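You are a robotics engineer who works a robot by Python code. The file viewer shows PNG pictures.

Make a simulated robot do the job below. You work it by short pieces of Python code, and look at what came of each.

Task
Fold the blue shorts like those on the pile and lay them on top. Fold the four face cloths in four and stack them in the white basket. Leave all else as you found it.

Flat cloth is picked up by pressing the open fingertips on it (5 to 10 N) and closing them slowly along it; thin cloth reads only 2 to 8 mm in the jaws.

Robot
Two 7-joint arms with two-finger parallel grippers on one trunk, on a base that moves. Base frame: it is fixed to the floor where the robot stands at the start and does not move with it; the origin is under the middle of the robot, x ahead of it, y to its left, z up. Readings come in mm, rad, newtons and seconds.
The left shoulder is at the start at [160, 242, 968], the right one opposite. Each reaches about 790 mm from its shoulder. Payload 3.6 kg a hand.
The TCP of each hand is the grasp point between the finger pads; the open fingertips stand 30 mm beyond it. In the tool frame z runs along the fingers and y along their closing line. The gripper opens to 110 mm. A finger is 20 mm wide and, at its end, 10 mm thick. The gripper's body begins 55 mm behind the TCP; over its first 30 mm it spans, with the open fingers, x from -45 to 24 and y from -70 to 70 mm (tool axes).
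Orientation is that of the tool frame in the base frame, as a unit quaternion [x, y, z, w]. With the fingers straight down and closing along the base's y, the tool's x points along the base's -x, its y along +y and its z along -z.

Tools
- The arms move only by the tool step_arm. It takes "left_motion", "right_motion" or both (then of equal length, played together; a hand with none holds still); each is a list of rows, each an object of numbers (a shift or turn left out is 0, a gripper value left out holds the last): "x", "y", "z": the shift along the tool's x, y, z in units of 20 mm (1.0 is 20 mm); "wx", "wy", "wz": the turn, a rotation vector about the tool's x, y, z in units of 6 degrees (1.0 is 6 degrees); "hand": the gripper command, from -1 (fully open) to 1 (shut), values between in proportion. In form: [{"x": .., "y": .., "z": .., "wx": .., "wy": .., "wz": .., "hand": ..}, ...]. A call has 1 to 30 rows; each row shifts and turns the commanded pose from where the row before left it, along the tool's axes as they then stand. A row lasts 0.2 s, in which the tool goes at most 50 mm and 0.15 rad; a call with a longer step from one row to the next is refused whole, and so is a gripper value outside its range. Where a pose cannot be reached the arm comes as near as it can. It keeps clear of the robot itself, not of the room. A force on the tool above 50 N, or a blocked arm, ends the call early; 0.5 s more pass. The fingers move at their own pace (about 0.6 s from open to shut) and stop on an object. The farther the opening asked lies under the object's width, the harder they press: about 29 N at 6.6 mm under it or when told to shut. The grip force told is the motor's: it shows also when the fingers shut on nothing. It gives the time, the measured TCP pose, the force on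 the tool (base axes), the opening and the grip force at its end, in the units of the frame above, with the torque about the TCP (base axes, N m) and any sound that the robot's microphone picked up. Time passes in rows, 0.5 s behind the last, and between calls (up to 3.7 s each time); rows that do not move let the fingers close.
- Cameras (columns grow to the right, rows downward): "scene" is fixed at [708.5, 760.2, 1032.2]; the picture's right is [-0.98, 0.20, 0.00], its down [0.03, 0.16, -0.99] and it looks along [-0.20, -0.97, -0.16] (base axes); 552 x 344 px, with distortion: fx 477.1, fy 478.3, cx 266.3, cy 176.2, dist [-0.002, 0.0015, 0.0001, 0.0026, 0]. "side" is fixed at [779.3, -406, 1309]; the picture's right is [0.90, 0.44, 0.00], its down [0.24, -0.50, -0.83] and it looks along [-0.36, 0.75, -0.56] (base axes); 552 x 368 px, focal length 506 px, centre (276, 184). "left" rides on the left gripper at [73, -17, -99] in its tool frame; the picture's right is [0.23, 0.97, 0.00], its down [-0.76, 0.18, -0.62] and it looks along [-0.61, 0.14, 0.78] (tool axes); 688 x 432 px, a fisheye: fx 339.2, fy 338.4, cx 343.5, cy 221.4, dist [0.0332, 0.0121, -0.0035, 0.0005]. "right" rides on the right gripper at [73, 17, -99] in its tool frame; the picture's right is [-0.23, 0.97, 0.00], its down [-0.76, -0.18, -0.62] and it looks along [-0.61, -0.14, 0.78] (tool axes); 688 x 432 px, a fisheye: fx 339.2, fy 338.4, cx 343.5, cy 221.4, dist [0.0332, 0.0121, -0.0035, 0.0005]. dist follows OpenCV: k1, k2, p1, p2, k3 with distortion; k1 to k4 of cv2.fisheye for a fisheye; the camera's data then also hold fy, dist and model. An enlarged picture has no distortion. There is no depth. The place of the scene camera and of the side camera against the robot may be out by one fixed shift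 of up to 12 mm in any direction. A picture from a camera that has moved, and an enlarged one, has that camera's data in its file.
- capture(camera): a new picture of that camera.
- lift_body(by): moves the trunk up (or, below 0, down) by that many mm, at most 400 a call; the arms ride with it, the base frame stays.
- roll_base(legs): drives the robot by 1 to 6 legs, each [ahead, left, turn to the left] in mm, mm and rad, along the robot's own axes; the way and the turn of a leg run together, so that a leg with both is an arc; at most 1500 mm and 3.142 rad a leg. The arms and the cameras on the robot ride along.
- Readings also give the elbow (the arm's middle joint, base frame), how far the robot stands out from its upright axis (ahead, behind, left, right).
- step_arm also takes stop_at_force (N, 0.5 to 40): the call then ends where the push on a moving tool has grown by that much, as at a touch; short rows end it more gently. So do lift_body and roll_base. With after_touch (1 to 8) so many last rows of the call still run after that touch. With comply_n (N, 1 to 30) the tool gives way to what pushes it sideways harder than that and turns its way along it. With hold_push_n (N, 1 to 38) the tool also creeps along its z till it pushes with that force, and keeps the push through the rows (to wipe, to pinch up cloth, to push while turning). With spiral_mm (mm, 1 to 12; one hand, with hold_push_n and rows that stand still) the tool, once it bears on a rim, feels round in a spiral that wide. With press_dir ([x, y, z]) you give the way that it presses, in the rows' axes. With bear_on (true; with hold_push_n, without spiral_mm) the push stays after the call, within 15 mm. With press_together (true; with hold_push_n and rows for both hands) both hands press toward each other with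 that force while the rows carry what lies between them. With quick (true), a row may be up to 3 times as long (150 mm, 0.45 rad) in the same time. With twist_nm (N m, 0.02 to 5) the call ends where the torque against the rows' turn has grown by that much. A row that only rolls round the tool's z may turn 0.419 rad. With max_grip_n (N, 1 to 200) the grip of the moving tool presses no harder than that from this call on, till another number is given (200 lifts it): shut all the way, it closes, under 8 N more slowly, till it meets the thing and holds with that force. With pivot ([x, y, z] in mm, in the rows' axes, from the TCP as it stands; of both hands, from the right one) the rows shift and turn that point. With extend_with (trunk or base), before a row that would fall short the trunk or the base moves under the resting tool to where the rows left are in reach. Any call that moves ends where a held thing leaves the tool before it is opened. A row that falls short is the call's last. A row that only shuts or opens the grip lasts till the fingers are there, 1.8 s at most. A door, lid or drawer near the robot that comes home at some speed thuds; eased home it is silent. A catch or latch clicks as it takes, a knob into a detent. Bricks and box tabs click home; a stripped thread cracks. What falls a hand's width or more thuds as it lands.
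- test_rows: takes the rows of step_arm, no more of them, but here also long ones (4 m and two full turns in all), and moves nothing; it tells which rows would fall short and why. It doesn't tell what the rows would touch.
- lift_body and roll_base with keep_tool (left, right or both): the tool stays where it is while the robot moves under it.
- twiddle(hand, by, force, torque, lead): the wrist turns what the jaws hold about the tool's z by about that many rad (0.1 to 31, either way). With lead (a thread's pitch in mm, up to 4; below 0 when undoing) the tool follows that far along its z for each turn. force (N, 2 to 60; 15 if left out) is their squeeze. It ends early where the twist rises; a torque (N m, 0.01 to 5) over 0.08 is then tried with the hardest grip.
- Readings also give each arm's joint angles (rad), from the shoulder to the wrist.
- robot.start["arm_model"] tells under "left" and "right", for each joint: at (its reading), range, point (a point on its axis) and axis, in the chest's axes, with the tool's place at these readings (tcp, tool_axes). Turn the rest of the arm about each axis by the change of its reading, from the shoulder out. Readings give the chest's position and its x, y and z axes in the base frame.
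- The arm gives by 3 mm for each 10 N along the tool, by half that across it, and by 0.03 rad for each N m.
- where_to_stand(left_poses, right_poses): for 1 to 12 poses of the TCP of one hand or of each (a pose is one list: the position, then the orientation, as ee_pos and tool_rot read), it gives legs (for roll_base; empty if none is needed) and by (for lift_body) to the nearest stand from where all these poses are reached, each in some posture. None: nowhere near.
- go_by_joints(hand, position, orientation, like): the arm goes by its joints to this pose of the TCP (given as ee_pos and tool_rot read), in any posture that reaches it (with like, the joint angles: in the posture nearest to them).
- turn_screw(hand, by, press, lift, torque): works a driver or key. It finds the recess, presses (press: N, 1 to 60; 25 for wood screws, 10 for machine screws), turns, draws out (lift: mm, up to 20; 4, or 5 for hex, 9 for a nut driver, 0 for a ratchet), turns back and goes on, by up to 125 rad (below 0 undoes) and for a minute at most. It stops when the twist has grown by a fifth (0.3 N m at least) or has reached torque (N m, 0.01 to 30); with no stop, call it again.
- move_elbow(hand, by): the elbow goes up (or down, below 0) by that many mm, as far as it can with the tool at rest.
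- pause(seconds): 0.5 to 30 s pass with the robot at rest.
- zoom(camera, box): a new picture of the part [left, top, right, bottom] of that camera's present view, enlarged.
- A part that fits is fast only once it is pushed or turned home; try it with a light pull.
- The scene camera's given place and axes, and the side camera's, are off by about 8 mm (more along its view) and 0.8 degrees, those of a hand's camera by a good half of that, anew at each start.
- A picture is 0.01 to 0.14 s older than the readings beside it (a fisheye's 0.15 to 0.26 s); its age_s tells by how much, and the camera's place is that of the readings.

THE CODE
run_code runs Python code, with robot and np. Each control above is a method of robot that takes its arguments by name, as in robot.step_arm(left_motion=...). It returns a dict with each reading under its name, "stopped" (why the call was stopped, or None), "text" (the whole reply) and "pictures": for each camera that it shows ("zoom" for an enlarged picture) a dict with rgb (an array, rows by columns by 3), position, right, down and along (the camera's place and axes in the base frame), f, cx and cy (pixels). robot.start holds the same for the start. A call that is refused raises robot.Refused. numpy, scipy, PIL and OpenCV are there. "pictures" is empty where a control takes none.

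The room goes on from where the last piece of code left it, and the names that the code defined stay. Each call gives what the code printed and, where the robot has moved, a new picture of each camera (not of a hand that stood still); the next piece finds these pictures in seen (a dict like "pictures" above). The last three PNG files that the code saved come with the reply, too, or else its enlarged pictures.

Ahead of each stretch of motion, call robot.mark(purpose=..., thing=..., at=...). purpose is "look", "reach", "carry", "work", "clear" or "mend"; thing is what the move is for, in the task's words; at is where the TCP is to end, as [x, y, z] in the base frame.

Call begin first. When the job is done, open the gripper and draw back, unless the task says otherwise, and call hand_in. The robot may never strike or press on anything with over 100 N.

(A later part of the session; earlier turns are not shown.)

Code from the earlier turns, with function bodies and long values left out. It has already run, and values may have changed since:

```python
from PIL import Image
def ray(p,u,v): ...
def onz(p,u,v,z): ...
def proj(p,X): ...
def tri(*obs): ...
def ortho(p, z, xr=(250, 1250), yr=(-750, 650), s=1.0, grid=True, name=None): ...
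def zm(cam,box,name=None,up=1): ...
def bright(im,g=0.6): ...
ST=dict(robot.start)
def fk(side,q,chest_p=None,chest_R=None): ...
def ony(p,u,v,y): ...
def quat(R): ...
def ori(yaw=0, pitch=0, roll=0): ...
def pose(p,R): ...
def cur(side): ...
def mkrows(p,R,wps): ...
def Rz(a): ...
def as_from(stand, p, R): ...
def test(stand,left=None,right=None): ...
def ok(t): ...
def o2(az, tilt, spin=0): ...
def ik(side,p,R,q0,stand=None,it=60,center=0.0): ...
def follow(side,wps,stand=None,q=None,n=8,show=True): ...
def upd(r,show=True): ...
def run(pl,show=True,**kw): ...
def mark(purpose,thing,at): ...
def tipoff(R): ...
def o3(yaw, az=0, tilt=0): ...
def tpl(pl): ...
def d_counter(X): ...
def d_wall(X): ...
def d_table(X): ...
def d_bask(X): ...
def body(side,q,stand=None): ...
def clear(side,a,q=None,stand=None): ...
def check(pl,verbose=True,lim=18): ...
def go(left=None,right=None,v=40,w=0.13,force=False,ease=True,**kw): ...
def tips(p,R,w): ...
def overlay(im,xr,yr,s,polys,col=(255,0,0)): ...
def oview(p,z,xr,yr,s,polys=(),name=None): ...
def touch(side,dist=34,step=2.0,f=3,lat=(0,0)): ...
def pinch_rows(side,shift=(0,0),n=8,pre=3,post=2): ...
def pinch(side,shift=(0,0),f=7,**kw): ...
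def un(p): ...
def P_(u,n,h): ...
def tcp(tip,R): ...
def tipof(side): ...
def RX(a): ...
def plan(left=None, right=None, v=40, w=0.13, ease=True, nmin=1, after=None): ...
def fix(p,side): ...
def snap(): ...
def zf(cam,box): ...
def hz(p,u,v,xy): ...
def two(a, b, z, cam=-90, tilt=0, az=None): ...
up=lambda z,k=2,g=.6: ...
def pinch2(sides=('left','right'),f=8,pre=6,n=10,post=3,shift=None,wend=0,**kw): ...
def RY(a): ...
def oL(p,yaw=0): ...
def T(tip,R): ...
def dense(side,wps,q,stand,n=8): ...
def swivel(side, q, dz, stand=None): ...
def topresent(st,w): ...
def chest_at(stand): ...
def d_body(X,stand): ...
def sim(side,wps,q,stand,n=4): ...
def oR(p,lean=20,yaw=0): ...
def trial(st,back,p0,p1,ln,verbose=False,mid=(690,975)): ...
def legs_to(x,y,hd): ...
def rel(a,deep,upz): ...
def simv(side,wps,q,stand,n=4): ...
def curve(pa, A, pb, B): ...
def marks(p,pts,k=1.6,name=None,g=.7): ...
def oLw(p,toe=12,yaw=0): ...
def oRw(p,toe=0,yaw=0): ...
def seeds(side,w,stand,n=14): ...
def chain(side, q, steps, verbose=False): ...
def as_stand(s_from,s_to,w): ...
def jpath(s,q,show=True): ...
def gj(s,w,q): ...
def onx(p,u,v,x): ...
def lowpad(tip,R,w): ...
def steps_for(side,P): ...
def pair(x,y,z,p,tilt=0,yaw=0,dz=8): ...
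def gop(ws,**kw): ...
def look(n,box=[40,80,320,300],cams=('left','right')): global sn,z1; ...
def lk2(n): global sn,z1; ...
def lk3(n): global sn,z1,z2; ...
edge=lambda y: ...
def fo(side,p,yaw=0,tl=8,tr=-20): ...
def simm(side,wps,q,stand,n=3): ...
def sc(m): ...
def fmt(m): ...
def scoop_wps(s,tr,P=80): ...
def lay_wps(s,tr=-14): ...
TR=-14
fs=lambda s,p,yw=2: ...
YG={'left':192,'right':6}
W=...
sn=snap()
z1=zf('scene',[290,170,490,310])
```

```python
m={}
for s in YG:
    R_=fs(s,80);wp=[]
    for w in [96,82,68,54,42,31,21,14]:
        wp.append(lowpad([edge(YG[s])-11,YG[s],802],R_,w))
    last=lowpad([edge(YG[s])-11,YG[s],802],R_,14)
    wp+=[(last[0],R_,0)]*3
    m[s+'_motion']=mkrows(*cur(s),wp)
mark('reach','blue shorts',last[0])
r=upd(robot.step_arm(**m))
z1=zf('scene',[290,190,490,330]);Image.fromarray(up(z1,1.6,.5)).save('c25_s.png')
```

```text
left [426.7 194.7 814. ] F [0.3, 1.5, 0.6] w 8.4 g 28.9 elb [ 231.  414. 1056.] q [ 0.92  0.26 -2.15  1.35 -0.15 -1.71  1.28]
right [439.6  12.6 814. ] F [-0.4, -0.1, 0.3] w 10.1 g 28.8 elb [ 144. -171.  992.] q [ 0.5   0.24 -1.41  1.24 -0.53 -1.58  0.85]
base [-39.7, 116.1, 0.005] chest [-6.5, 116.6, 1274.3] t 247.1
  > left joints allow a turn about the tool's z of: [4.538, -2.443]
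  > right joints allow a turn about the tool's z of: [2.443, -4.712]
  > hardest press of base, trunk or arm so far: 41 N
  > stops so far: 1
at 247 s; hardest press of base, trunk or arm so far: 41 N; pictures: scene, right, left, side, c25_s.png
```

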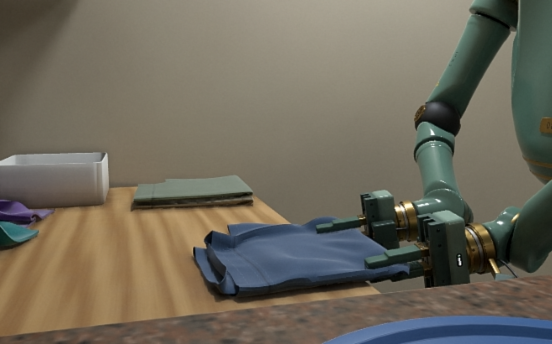

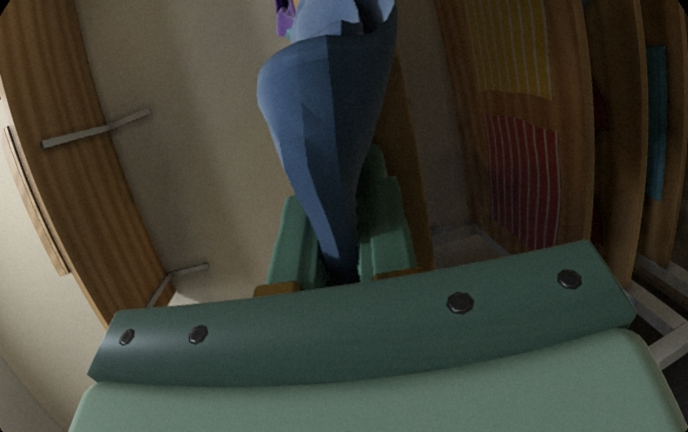

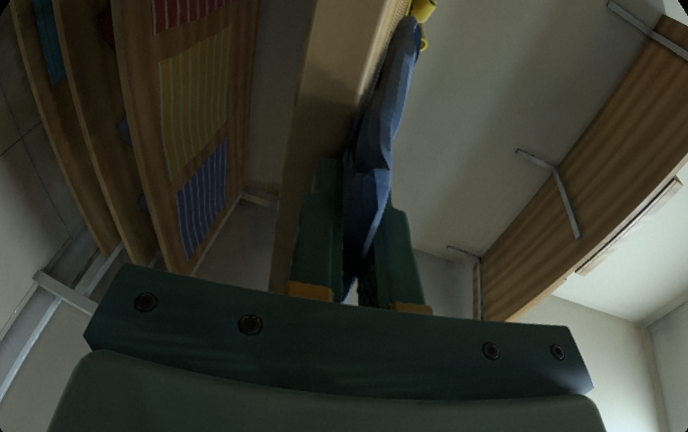

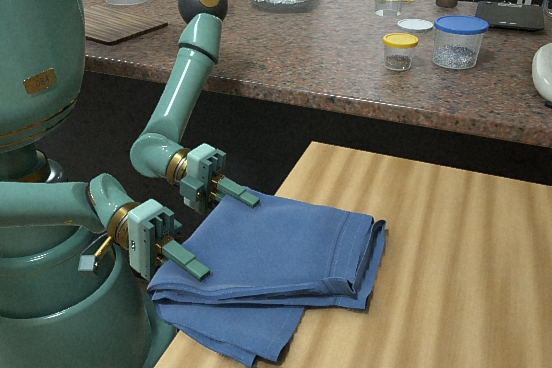

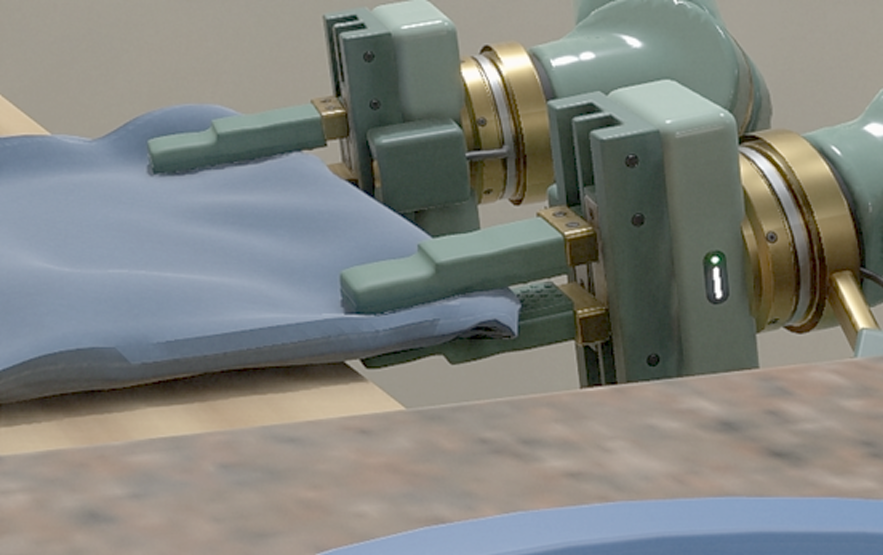

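```python
def pair2(x,y,z,p,yaw=0,h=92.3):
    c=np.array([x,y,z],float);M=Rz(yaw)
    return T(c+M@[0,h,0],fs('left',p,yaw-1.7)),T(c+M@[0,-h,0],fs('right',p,yaw-1.7))
print(tipof('left').round(),tipof('right').round())
IGN=set()
mark('carry','blue shorts',[650,120,1110])
ws=[pair2(470,99,865,74,3.7),pair2(530,100,970,58,3.7),pair2(610,108,1060,46,10),pair2(665,120,1090,42,30)]
IGN={'hand-table'}
gop(ws,v=35)
IGN=set()
z1=zf('scene',[100,30,380,300]);Image.fromarray(up(z1,1.6,.5)).save('c26_s.png')
```

```text
[452. 192. 810.] [465.   7. 810.]
left clear {} elbow end [ 322.  396. 1301.] zmin 1067.0 q [ 1.77  0.21 -1.83  1.33  1.43 -1.54  0.6 ] ikerr 0 
right clear {} elbow end [ 316. -123. 1194.] zmin 995.0 q [ 1.34  0.07 -0.89  0.87  0.91 -1.34 -0.96] ikerr 0 
13 rows: every row is in reach
left [ 602.3  195.3 1108.9] F [0.1, 0.3, -1.1] w 8.1 g 28.8 elb [ 322.  398. 1299.] q [ 1.76  0.22 -1.82  1.34  1.42 -1.55  0.6 ]
right [ 693.7   37.6 1107.9] F [-0.5, 0.7, -1.1] w 9.5 g 28.9 elb [ 316. -123. 1193.] q [ 1.34  0.07 -0.89  0.87  0.92 -1.34 -0.95]
base [-39.7, 116.1, 0.005] chest [-5.8, 116.6, 1273.8] t 250.7
  > left joints allow a turn about the tool's z of: [3.491, -2.443]
  > right joints allow a turn about the tool's z of: [4.538, -2.094]
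  > hardest press of base, trunk or arm so far: 41 N
  > stops so far: 1
at 251 s; hardest press of base, trunk or arm so far: 41 N; pictures: scene, right, left, side, c26_s.png
```

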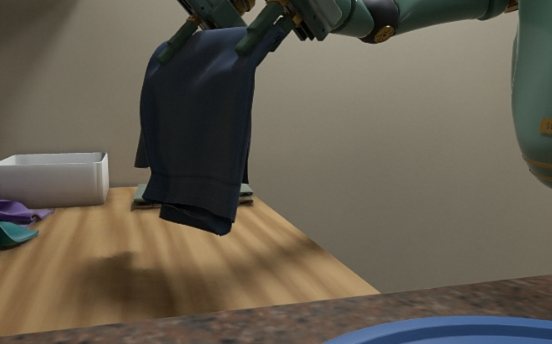

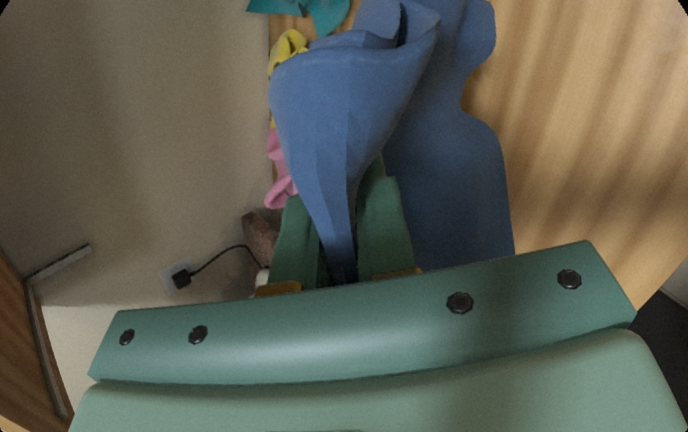

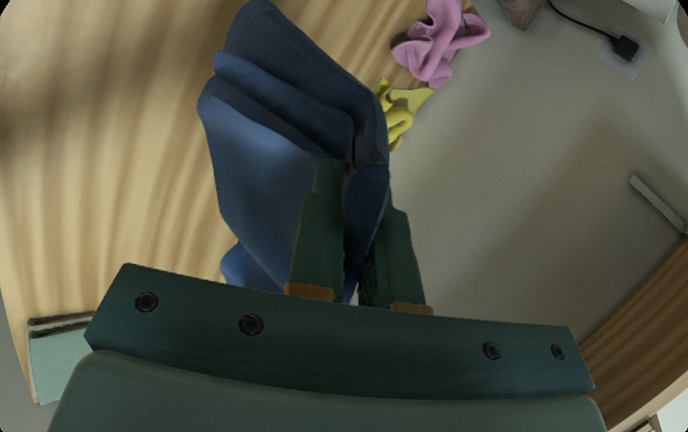

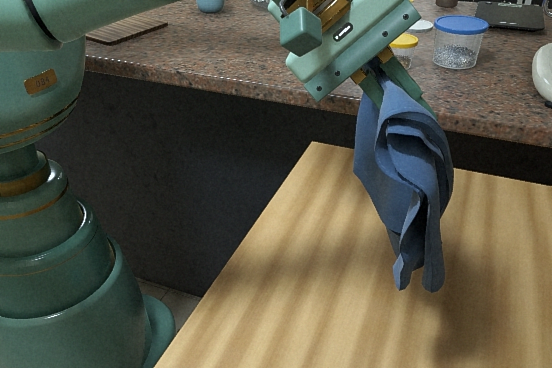

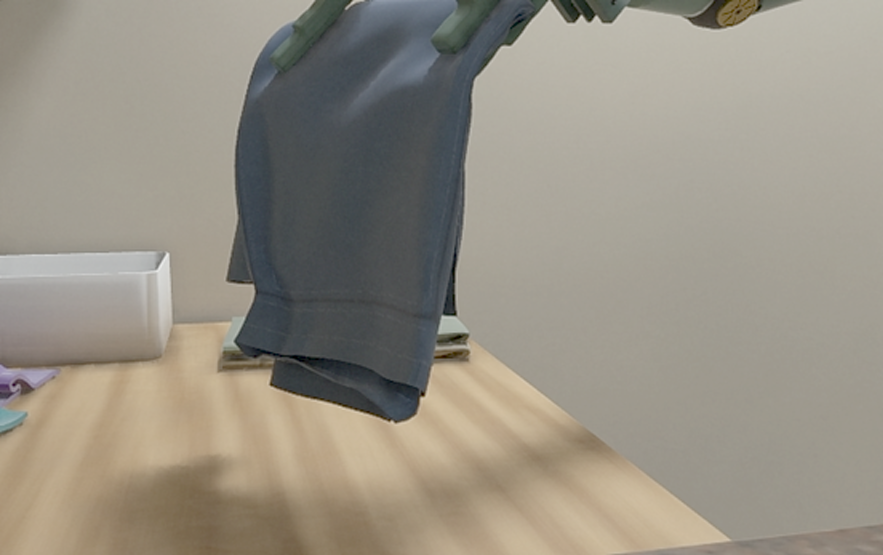

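```python
print('lowest',ony(z1,400/1.6,420/1.6,190).round(),ony(z1,275/1.6,385/1.6,40).round())
mark('carry','blue shorts',[745,-395,1110])
r=upd(robot.roll_base(legs=legs_to(150,-45,-30)))
print(tipof('left').round(),tipof('right').round())
sn=snap()
for c in('left','right'): Image.fromarray(up(sn[c],1.5,.7)).save(f'c27_{c}.png')
z1=zf('scene',[70,60,290,230]);Image.fromarray(up(z1,1.6,.5)).save('c27_s.png')
```

```text
lowest [652. 190. 866.] [728.  40. 854.]
left [ 741.2 -300.3 1108.9] F [0.3, 0.4, -1.1] w 8.1 g 28.3 elb [ 602.   17. 1299.] q [ 1.76  0.22 -1.82  1.34  1.42 -1.55  0.6 ]
right [ 739.7 -482.5 1107.5] F [-0.1, 0.6, -1.1] w 9.5 g 28.4 elb [ 333. -430. 1193.] q [ 1.34  0.07 -0.89  0.87  0.92 -1.34 -0.95]
base [149.7, -46.5, -0.529] chest [177.0, -60.0, 1274.0] t 255.3
  > hardest press of base, trunk or arm so far: 41 N
  > stops so far: 1
[ 758. -305. 1090.] [ 756. -489. 1089.]
at 257 s; hardest press of base, trunk or arm so far: 41 N; pictures: scene, right, left, side, c27_left.png, c27_right.png, c27_s.png
```

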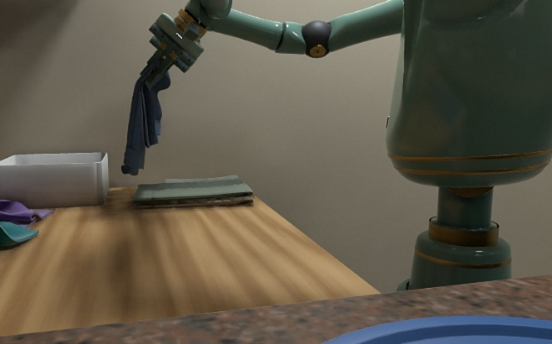

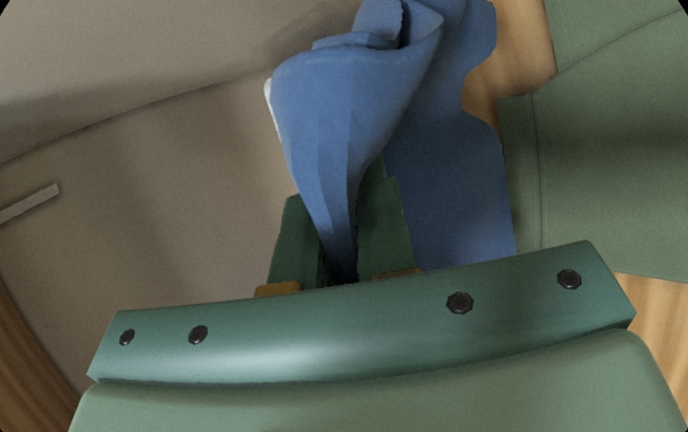

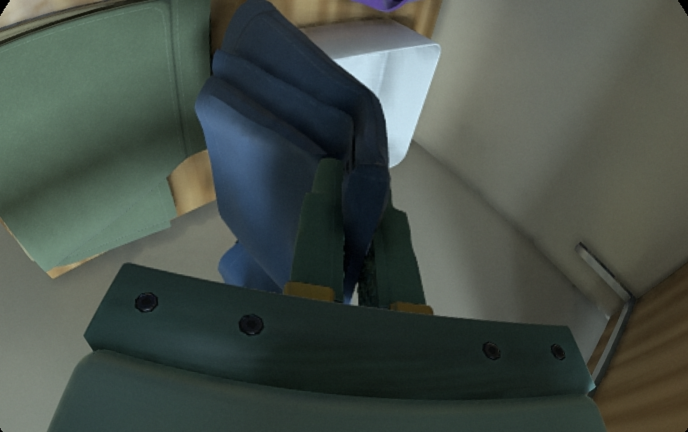

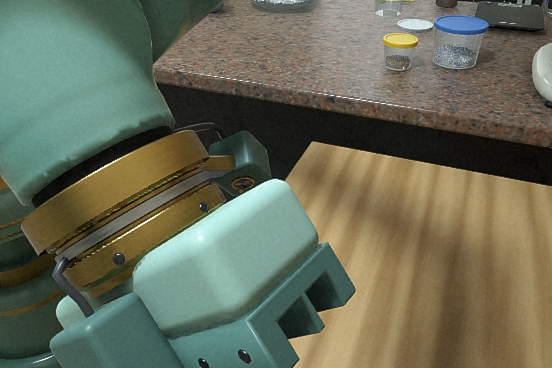

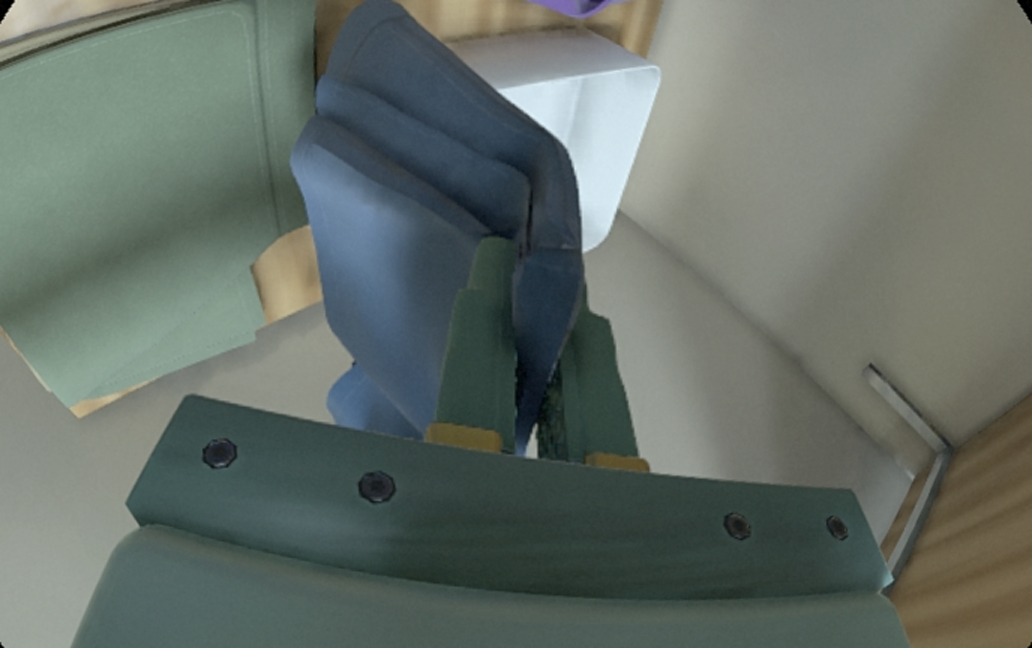

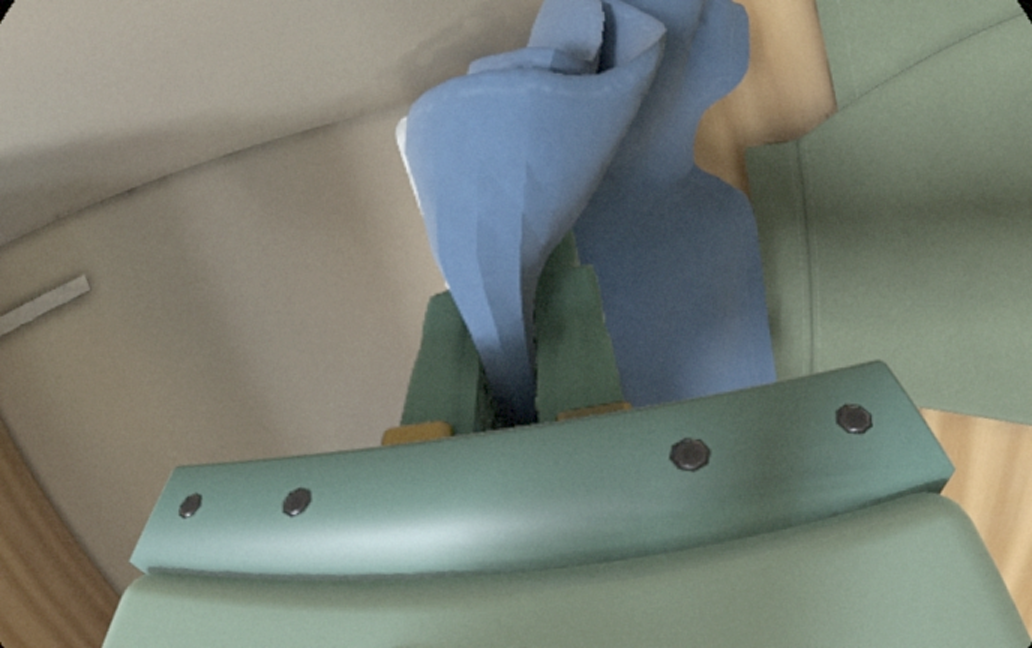

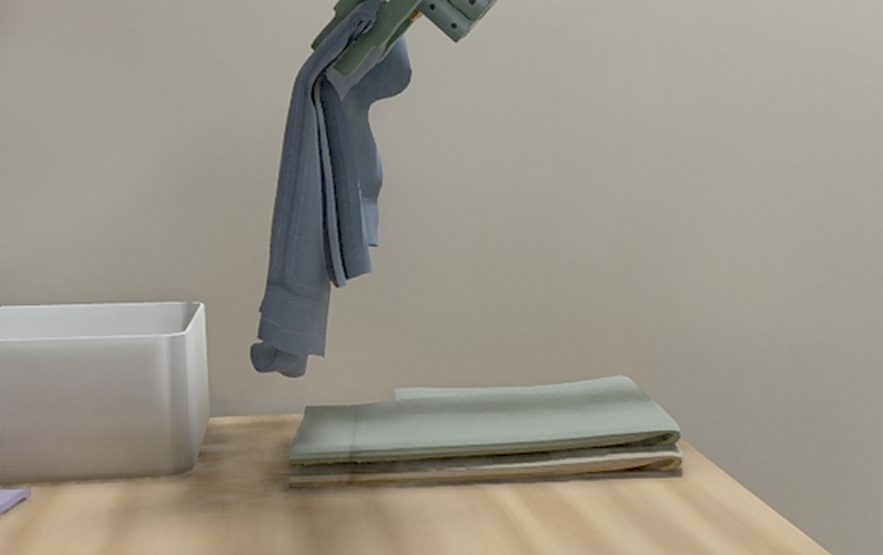

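```python
oview(sn['left'],822,(480,900),(-660,-220),2,name='c28_l.png')
oview(sn['right'],822,(480,900),(-660,-220),2,name='c28_r.png')
for nm,(u,v,y) in dict(waist_in=(300,375,-270),waist_far=(255,355,-450),waist_out=(325,355,-270),hem1=(338,286,-290),hem2=(368,272,-330),hemc=(378,246,-590)).items(): print(nm,ony(z1,u/1.6,v/1.6,y).round())
print('wall',[onz(sn['left'],u/1.5,v/1.5,802).round().tolist() for u,v in[(80,416),(140,388),(268,324),(320,301)]])
```

```text
waist_in [ 779. -270.  872.]
waist_far [ 824. -450.  860.]
waist_out [ 763. -270.  884.]
hem1 [ 754. -290.  927.]
hem2 [ 735. -330.  932.]
hemc [ 733. -590.  930.]
wall [[535.0, -609.0, 802.0], [602.0, -608.0, 802.0], [745.0, -597.0, 802.0], [804.0, -594.0, 802.0]]
at 257 s; hardest press of base, trunk or arm so far: 41 N; pictures: c28_l.png, c28_r.png
```

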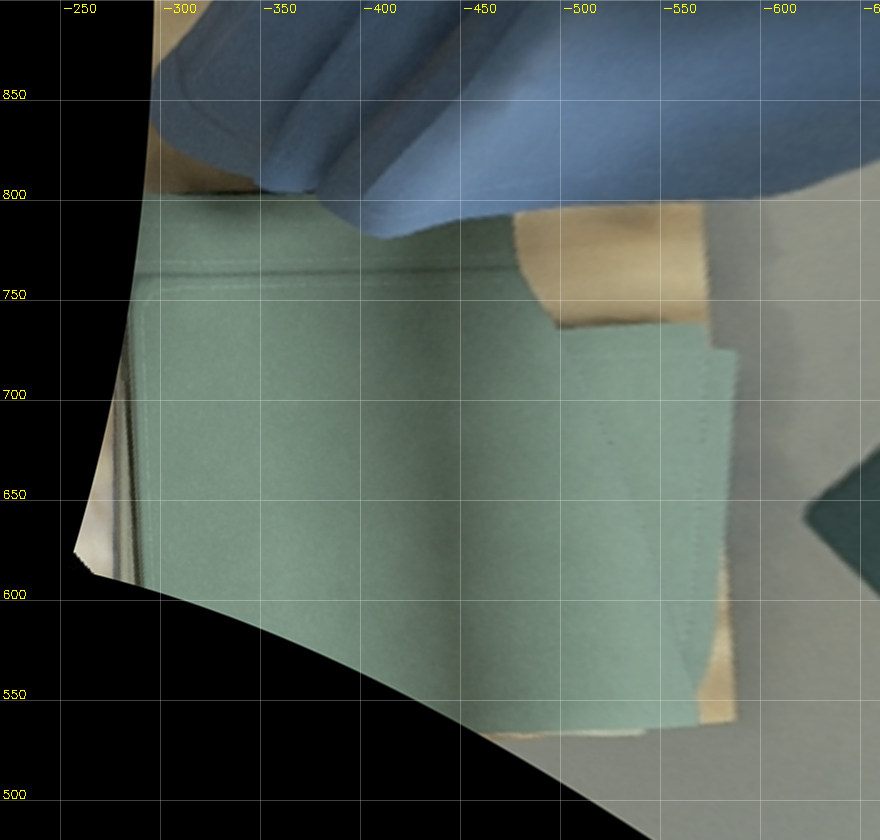

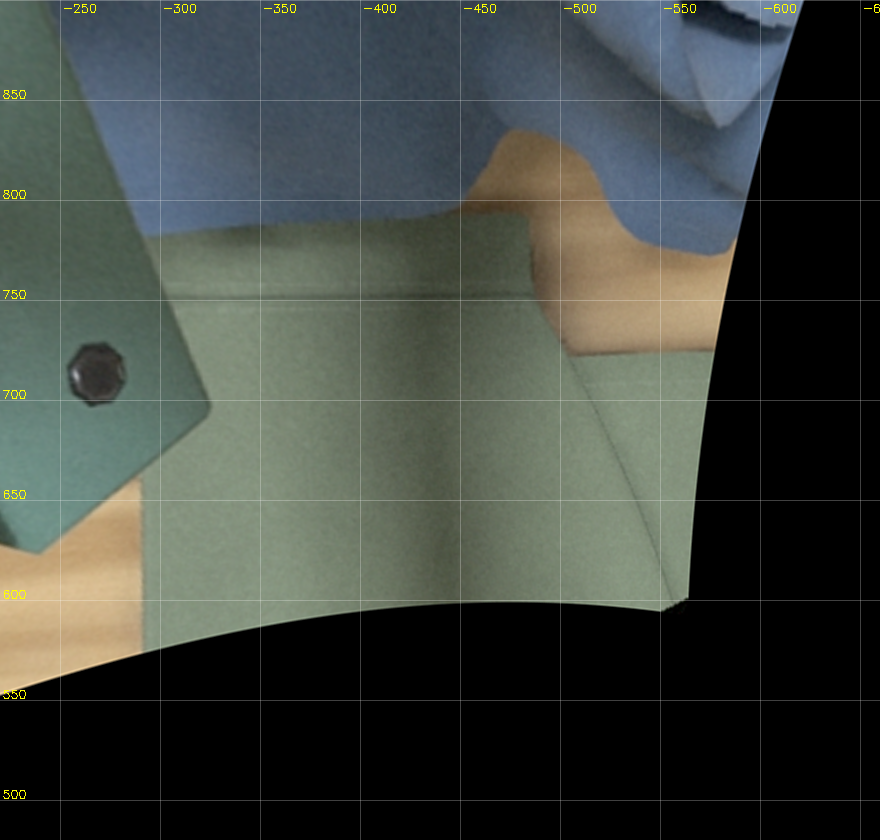

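```python
mark('carry','blue shorts',[660,-408,965])
ws=[pair2(755,-402,1054,42,.5),pair2(730,-406,1030,44,.5),pair2(716,-407,992,47,.5),pair2(682,-408,960,50,.5),pair2(662,-408,940,52,.5)]
gop(ws,v=20)
z1=zf('scene',[100,100,280,230]);Image.fromarray(up(z1,1.8,.5)).save('c29_s.png')
```

```text
left clear {} elbow end [ 566.  -38. 1209.] zmin 1209.0 q [ 1.49  0.   -2.04  1.39  1.11 -1.72  1.14] ikerr 0 
right clear {'hand-wall': 45} elbow end [ 211. -477. 1074.] zmin 1074.0 q [ 0.86  0.4  -0.95  1.37  0.53 -0.98 -0.78] ikerr 0 
11 rows: every row is in reach
left [ 641.5 -311.6  956. ] F [0.5, 0.0, -0.7] w 8.1 g 29.5 elb [ 566.  -36. 1207.] q [ 1.48  0.   -2.03  1.39  1.1  -1.72  1.13]
right [ 643.4 -493.7  955.5] F [-0.2, 0.5, 0.0] w 9.5 g 28.4 elb [ 210. -475. 1073.] q [ 0.86  0.4  -0.94  1.37  0.53 -0.98 -0.79]
base [149.6, -46.4, -0.529] chest [176.6, -59.5, 1274.0] t 260.7
  > left joints allow a turn about the tool's z of: [4.189, -2.793]
  > right joints allow a turn about the tool's z of: [2.618, -3.665]
  > hardest press of base, trunk or arm so far: 41 N
  > stops so far: 1
at 261 s; hardest press of base, trunk or arm so far: 41 N; pictures: scene, right, left, side, c29_s.png
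```

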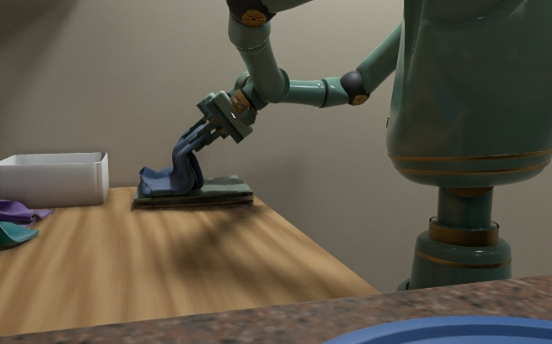

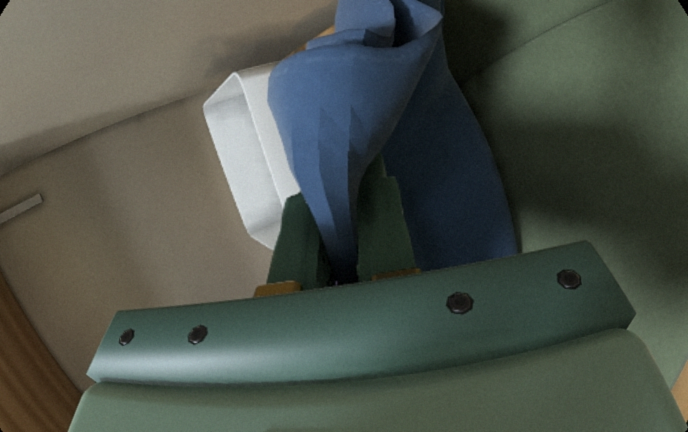

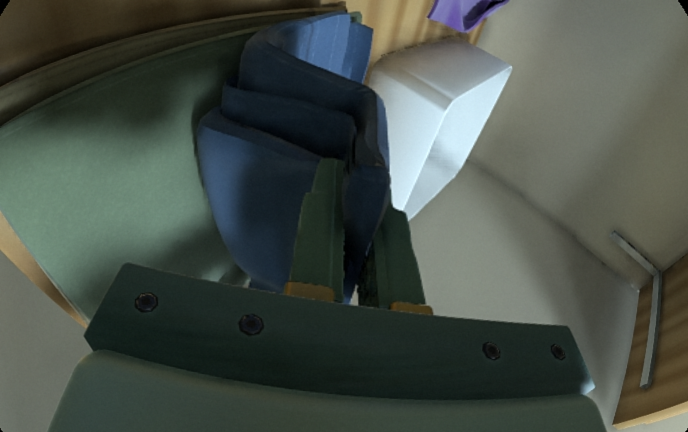

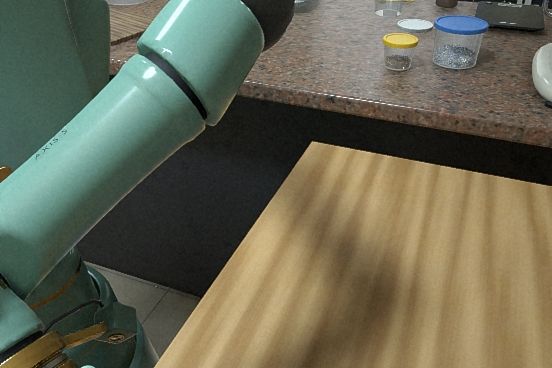

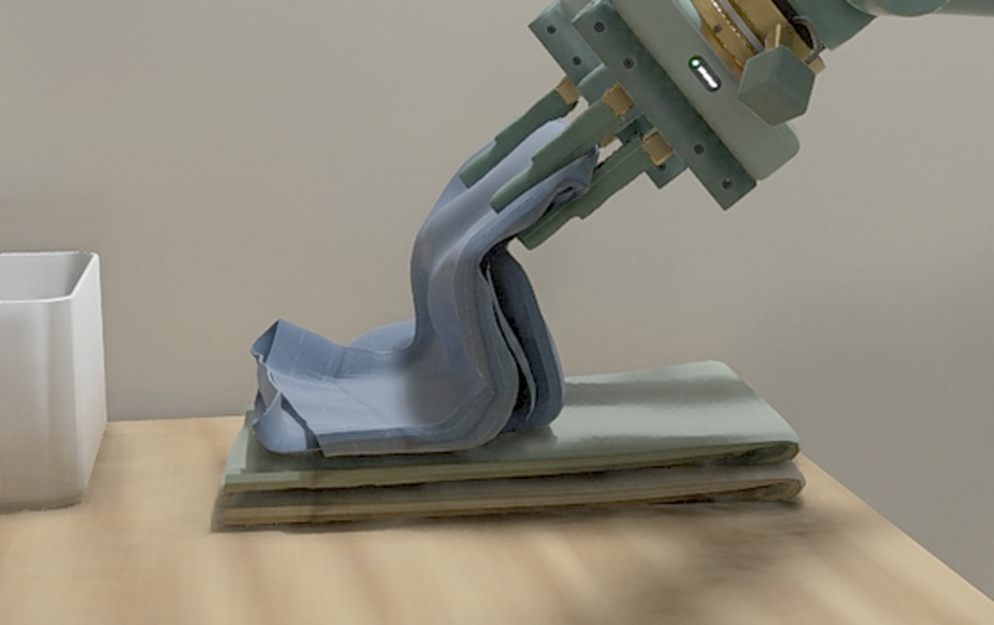

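```python
mark('mend','blue shorts',[680,-410,975])
ws=[pair2(712,-408,1000,47,.5),pair2(752,-408,1052,43,.5),pair2(781,-407,1066,42,.5),pair2(780,-408,1048,43,.5),pair2(756,-409,1026,45,.5),pair2(738,-410,990,48,.5),pair2(700,-410,958,51,.5)]
gop(ws,v=20)
z1=zf('scene',[100,100,280,230]);Image.fromarray(up(z1,1.8,.5)).save('c30_s.png')
```

```text
left clear {} elbow end [ 575.  -26. 1218.] zmin 1212.0 q [ 1.51  0.05 -1.99  1.32  1.09 -1.61  0.99] ikerr 0 
right clear {'hand-wall': 39} elbow end [ 250. -465. 1096.] zmin 1078.0 q [ 0.98  0.31 -0.97  1.19  0.6  -0.96 -0.85] ikerr 0 
18 rows: every row is in reach
left [ 678.8 -313.8  973.4] F [0.2, 0.6, -0.4] w 8.1 g 28.8 elb [ 575.  -26. 1218.] q [ 1.51  0.05 -1.99  1.32  1.09 -1.61  1.  ]
right [ 681.2 -495.2  974.3] F [0.1, 0.3, -0.5] w 9.5 g 28.9 elb [ 250. -462. 1094.] q [ 0.97  0.3  -0.95  1.19  0.59 -0.98 -0.86]
base [149.6, -46.4, -0.529] chest [176.7, -59.5, 1274.6] t 264.8
  > left joints allow a turn about the tool's z of: [4.189, -2.967]
  > right joints allow a turn about the tool's z of: [3.142, -3.491]
  > hardest press of base, trunk or arm so far: 41 N
  > stops so far: 1
at 265 s; hardest press of base, trunk or arm so far: 41 N; pictures: scene, right, left, side, c30_s.png
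```

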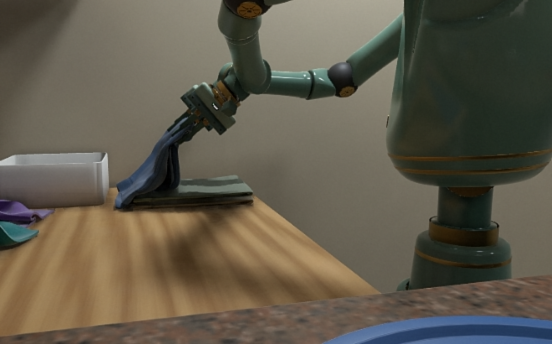

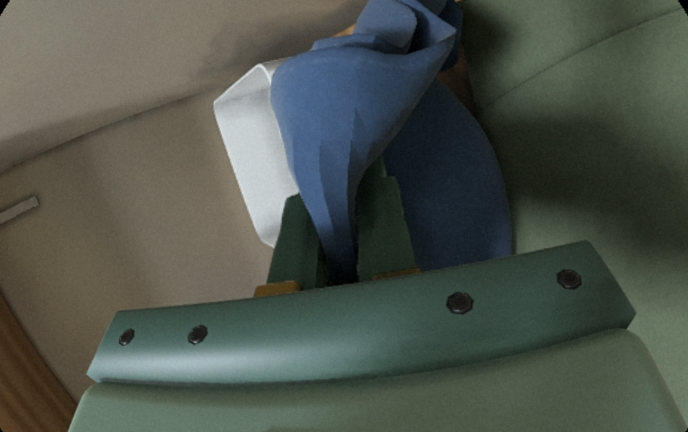

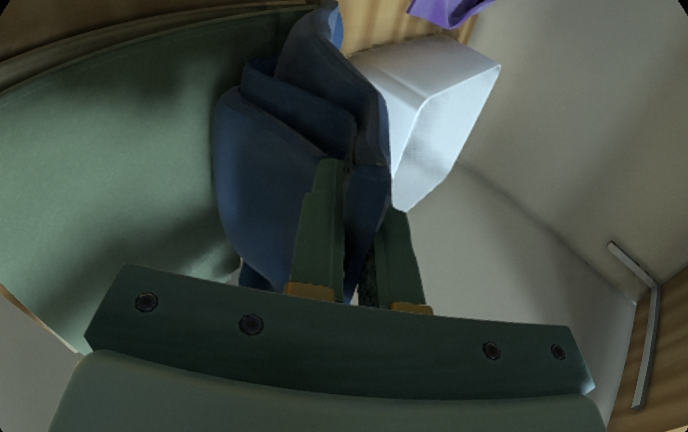

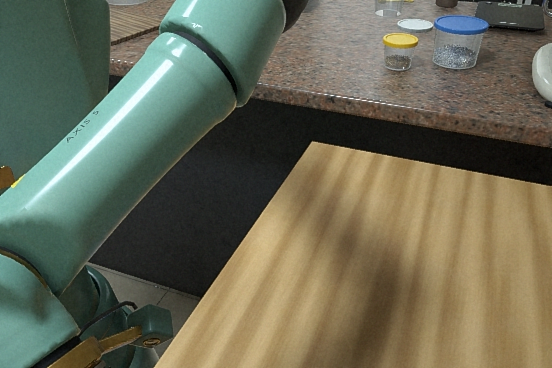

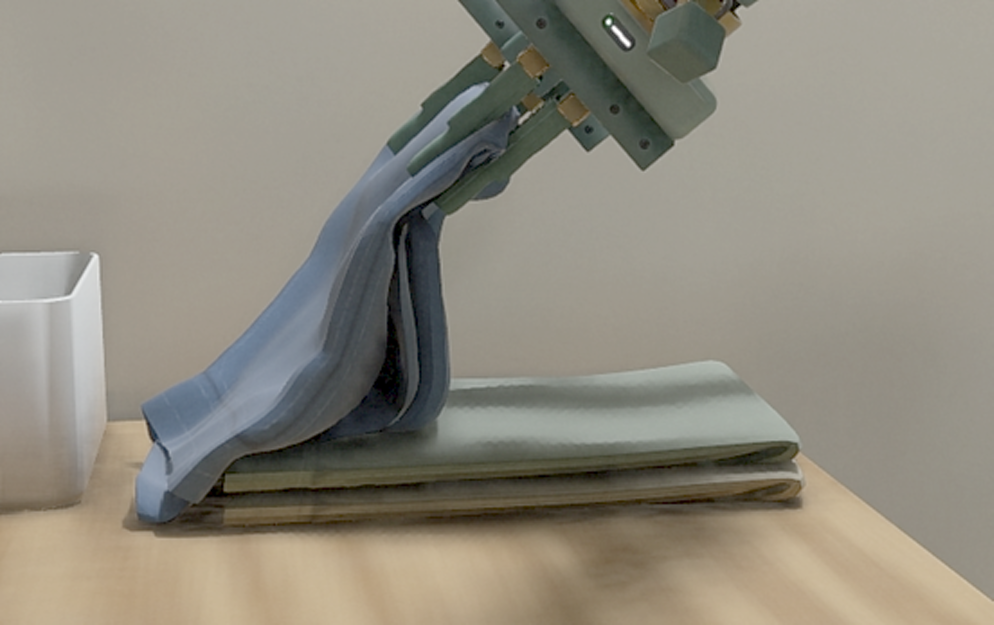

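```python
mark('carry','blue shorts',[555,-410,865])
ws=[pair2(648,-411,912,56,.5),pair2(600,-411,868,60,.5),pair2(578,-411,852,62,.5)]
gop(ws,v=20)
z1=zf('scene',[100,120,280,235]);Image.fromarray(up(z1,1.8,.5)).save('c31_s.png')
```

```text
left clear {'hand-table': 39} elbow end [ 490.  -73. 1122.] zmin 1122.0 q [ 1.18 -0.23 -2.17  1.14  0.95 -1.93  1.4 ] ikerr 0 
right clear {'hand-wall': 45, 'hand-table': 35} elbow end [ 114. -456. 1019.] zmin 1019.0 q [ 0.47  0.5  -0.81  1.45 -0.03 -0.56 -0.63] ikerr 0 
10 rows: every row is in reach
left [ 555.6 -314.4  864.7] F [1.5, -0.1, -0.3] w 8.1 g 28.5 elb [ 491.  -63. 1110.] q [ 1.13 -0.2  -2.09  1.15  0.87 -1.96  1.35]
right [ 557.7 -496.9  863.6] F [0.0, 0.8, 0.1] w 9.5 g 29.6 elb [ 114. -455. 1018.] q [ 0.47  0.5  -0.81  1.45 -0.03 -0.55 -0.64]
base [149.7, -46.4, -0.529] chest [176.6, -59.3, 1273.9] t 267.7
  > left joints allow a turn about the tool's z of: [4.538, -2.269]
  > right joints allow a turn about the tool's z of: [2.618, -4.014]
  > hardest press of base, trunk or arm so far: 41 N
  > stops so far: 1
at 268 s; hardest press of base, trunk or arm so far: 41 N; pictures: scene, right, left, side, c31_s.png
```

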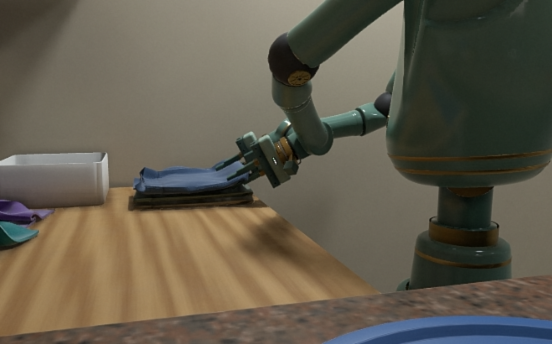

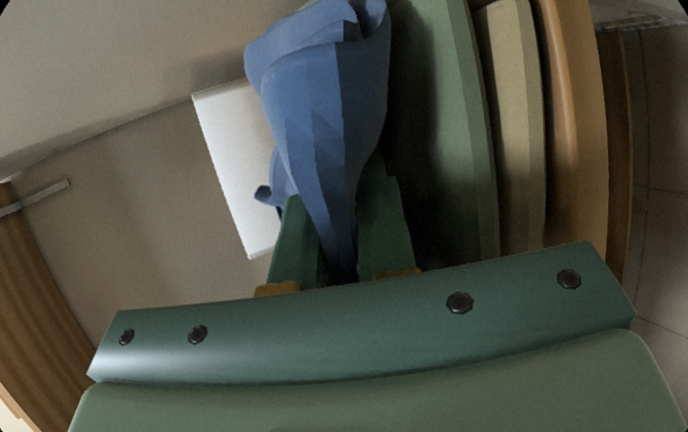

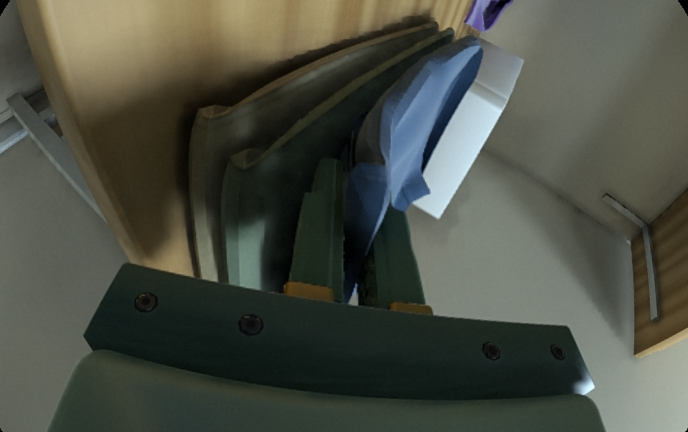

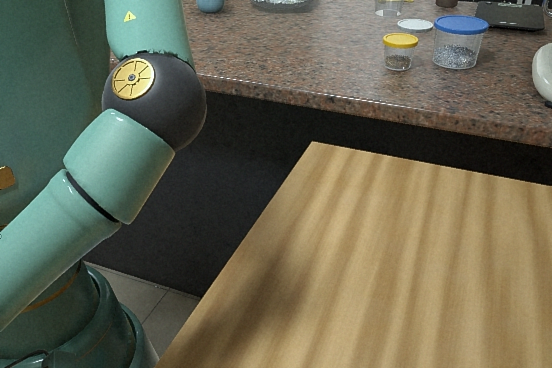

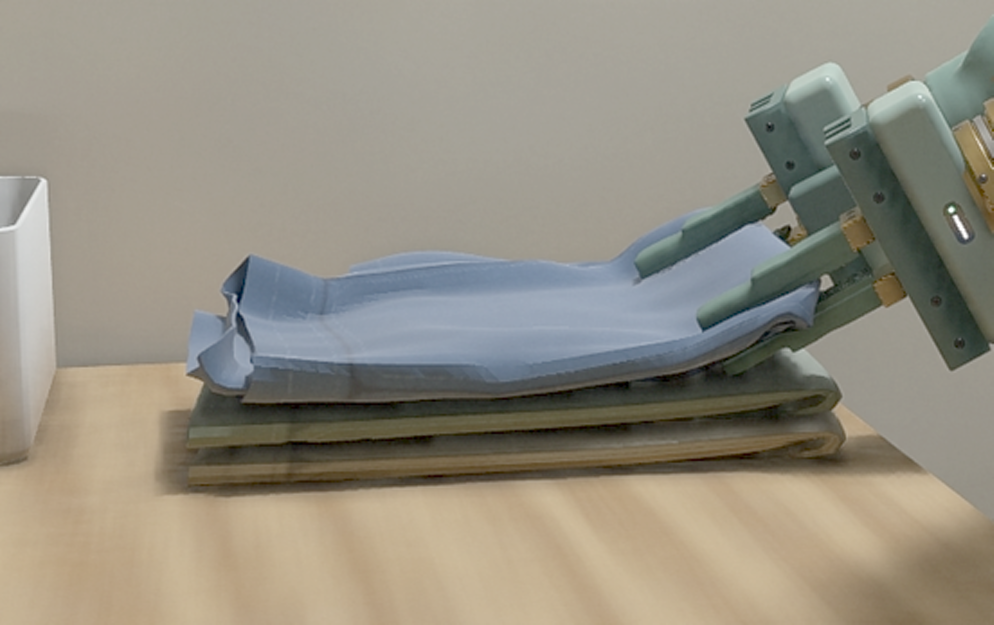

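```python
W={}
for s in('left','right'):
    p,R_=cur(s);d=R_[:,1]*(-1 if R_[2,1]>0 else 1);u=-d
    back=np.array([-np.cos(np.radians(22)),0.12,np.sin(np.radians(22))])
    W[s]=[(p+u*12,R_,32),(p+u*12+back*40,R_,32),(p+u*12+back*75+[0,5,5],R_,32)]
mark('clear','blue shorts',W['right'][-1][0])
m={}
for s in W:
    p,R_=cur(s);a=W[s]
    wp=[(p+(a[0][0]-p)*.4,R_,18),(a[0][0],R_,32),(a[0][0],R_)]+[(a[0][0]+(a[1][0]-a[0][0])*k,R_) for k in(.25,.6,1)]+[(a[1][0]+(a[2][0]-a[1][0])*k,R_) for k in(.5,1)]
    W[s]=wp
if check(W): run(W)
z1=zf('scene',[100,120,280,235]);Image.fromarray(up(z1,1.8,.5)).save('c32_s.png')
```

```text
left clear {'hand-table': 42} elbow end [ 490.  -55. 1099.] zmin 1099.0 q [ 1.08 -0.17 -1.95  1.41  1.03 -2.41  1.55] ikerr 0 
right clear {'hand-wall': 51, 'hand-table': 37} elbow end [  47. -476. 1031.] zmin 1019.0 q [ 0.32  0.69 -0.75  1.83  0.05 -0.74 -0.57] ikerr 0 
8 rows: every row is in reach
left [ 491.4 -300.7  907.8] F [0.4, 1.2, 0.1] w 31.9 g 0.0 elb [ 489.  -54. 1098.] q [ 1.07 -0.17 -1.95  1.41  1.02 -2.41  1.54]
right [ 494.  -483.   907.3] F [0.1, -0.1, 0.4] w 31.6 g 0.1 elb [  48. -478. 1033.] q [ 0.32  0.7  -0.76  1.83  0.04 -0.74 -0.55]
base [149.7, -46.4, -0.529] chest [176.5, -59.4, 1273.8] t 269.9
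  > left joints allow a turn about the tool's z of: [4.712, -2.269]
  > right joints allow a turn about the tool's z of: [2.618, -4.014]
  > hardest press of base, trunk or arm so far: 41 N
  > stops so far: 1
at 270 s; hardest press of base, trunk or arm so far: 41 N; pictures: scene, right, left, side, c32_s.png
```

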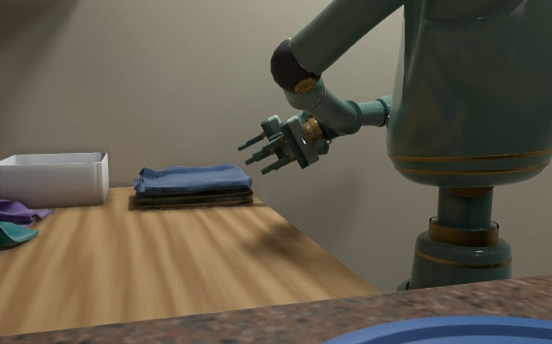

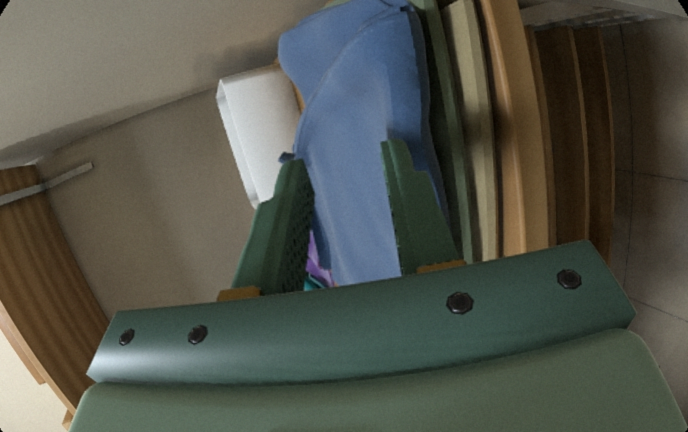

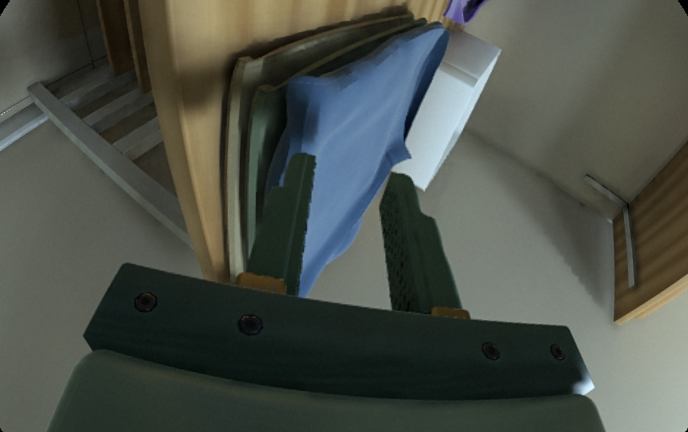

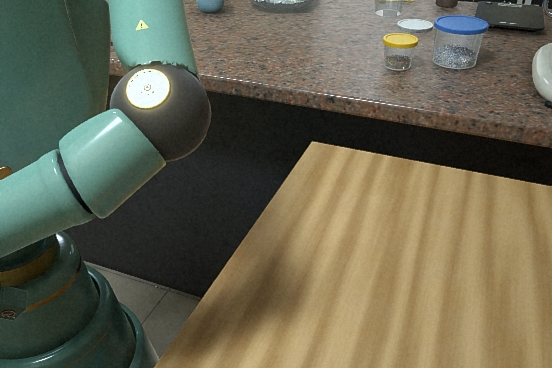

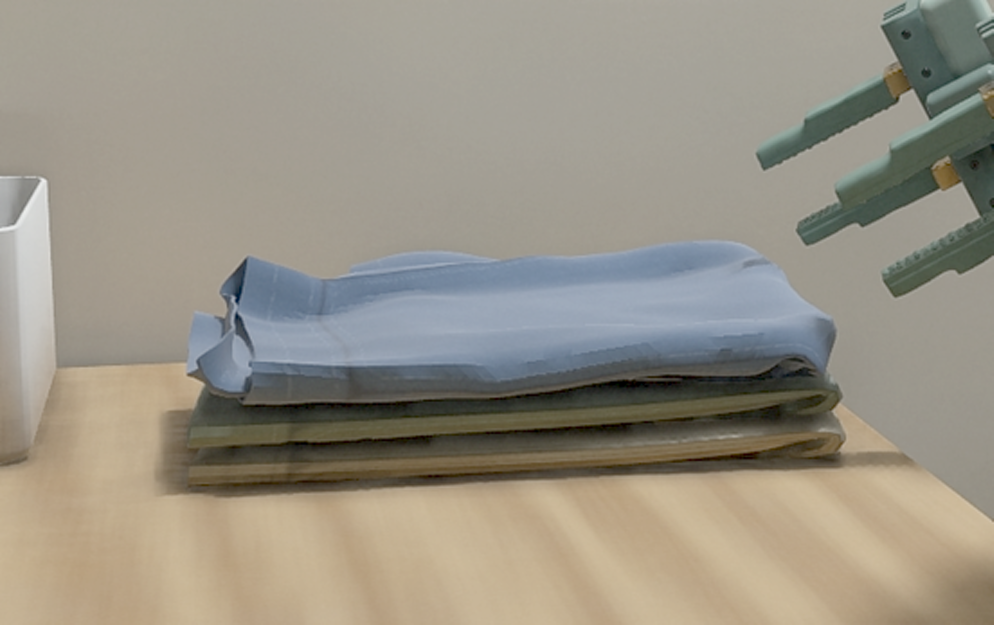

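```python
def here(): 
    x,y,h=ST['robot x, y, heading'];return (x,y,np.degrees(h))
def rel(w,B,dz=0):
    # the pose to take now, so that after a ride to stand B it is w
    p,R_=as_stand(here(),B,w[:2]);return (p+[0,0,dz],R_)+tuple(w[2:])
B=(245,-30,0)
wl=rel(T([850,70,985],oLw(35,0))+(60,),B,75);wr=rel(T([850,-150,985],oRw(35,0))+(60,),B,75)
mark('reach','teal face cloth',[835,-150,1005])
pL,RL=cur('left');pR,RR=cur('right')
go([(pL+[30,5,80],RL),wl],[(pR+[15,10,80],RR),wr],v=45)
sn=snap()
oview(sn['left'],845,(480,900),(-660,-220),2,name='c33_l.png')
oview(sn['right'],845,(480,900),(-660,-220),2,name='c33_r.png')
```

```text
left clear {} elbow end [ 621.   87. 1232.] zmin 1102.0 q [ 1.51  0.45 -1.48  1.62  1.36 -1.63  0.13] ikerr 0 
right clear {} elbow end [ 261. -449. 1091.] zmin 1038.0 q [ 0.95  0.23 -0.66  1.65  1.07 -2.13 -0.17] ikerr 0 
9 rows: every row is in reach
left [ 709.7 -256.5 1081.6] F [-0.3, 0.1, -0.2] w 59.9 g 0.2 elb [ 621.   88. 1225.] q [ 1.48  0.45 -1.44  1.63  1.35 -1.66  0.13]
right [ 597.8 -448.5 1081.4] F [0.1, 0.0, 0.1] w 59.6 g 0.1 elb [ 260. -448. 1090.] q [ 0.94  0.22 -0.65  1.66  1.07 -2.13 -0.17]
base [149.6, -46.4, -0.529] chest [176.3, -59.4, 1273.4] t 272.2
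  > left joints allow a turn about the tool's z of: [3.142, -2.967]
  > right joints allow a turn about the tool's z of: [2.618, -2.967]
  > hardest press of base, trunk or arm so far: 41 N
  > stops so far: 1
at 272 s; hardest press of base, trunk or arm so far: 41 N; pictures: scene, right, left, side, c33_l.png, c33_r.png
```

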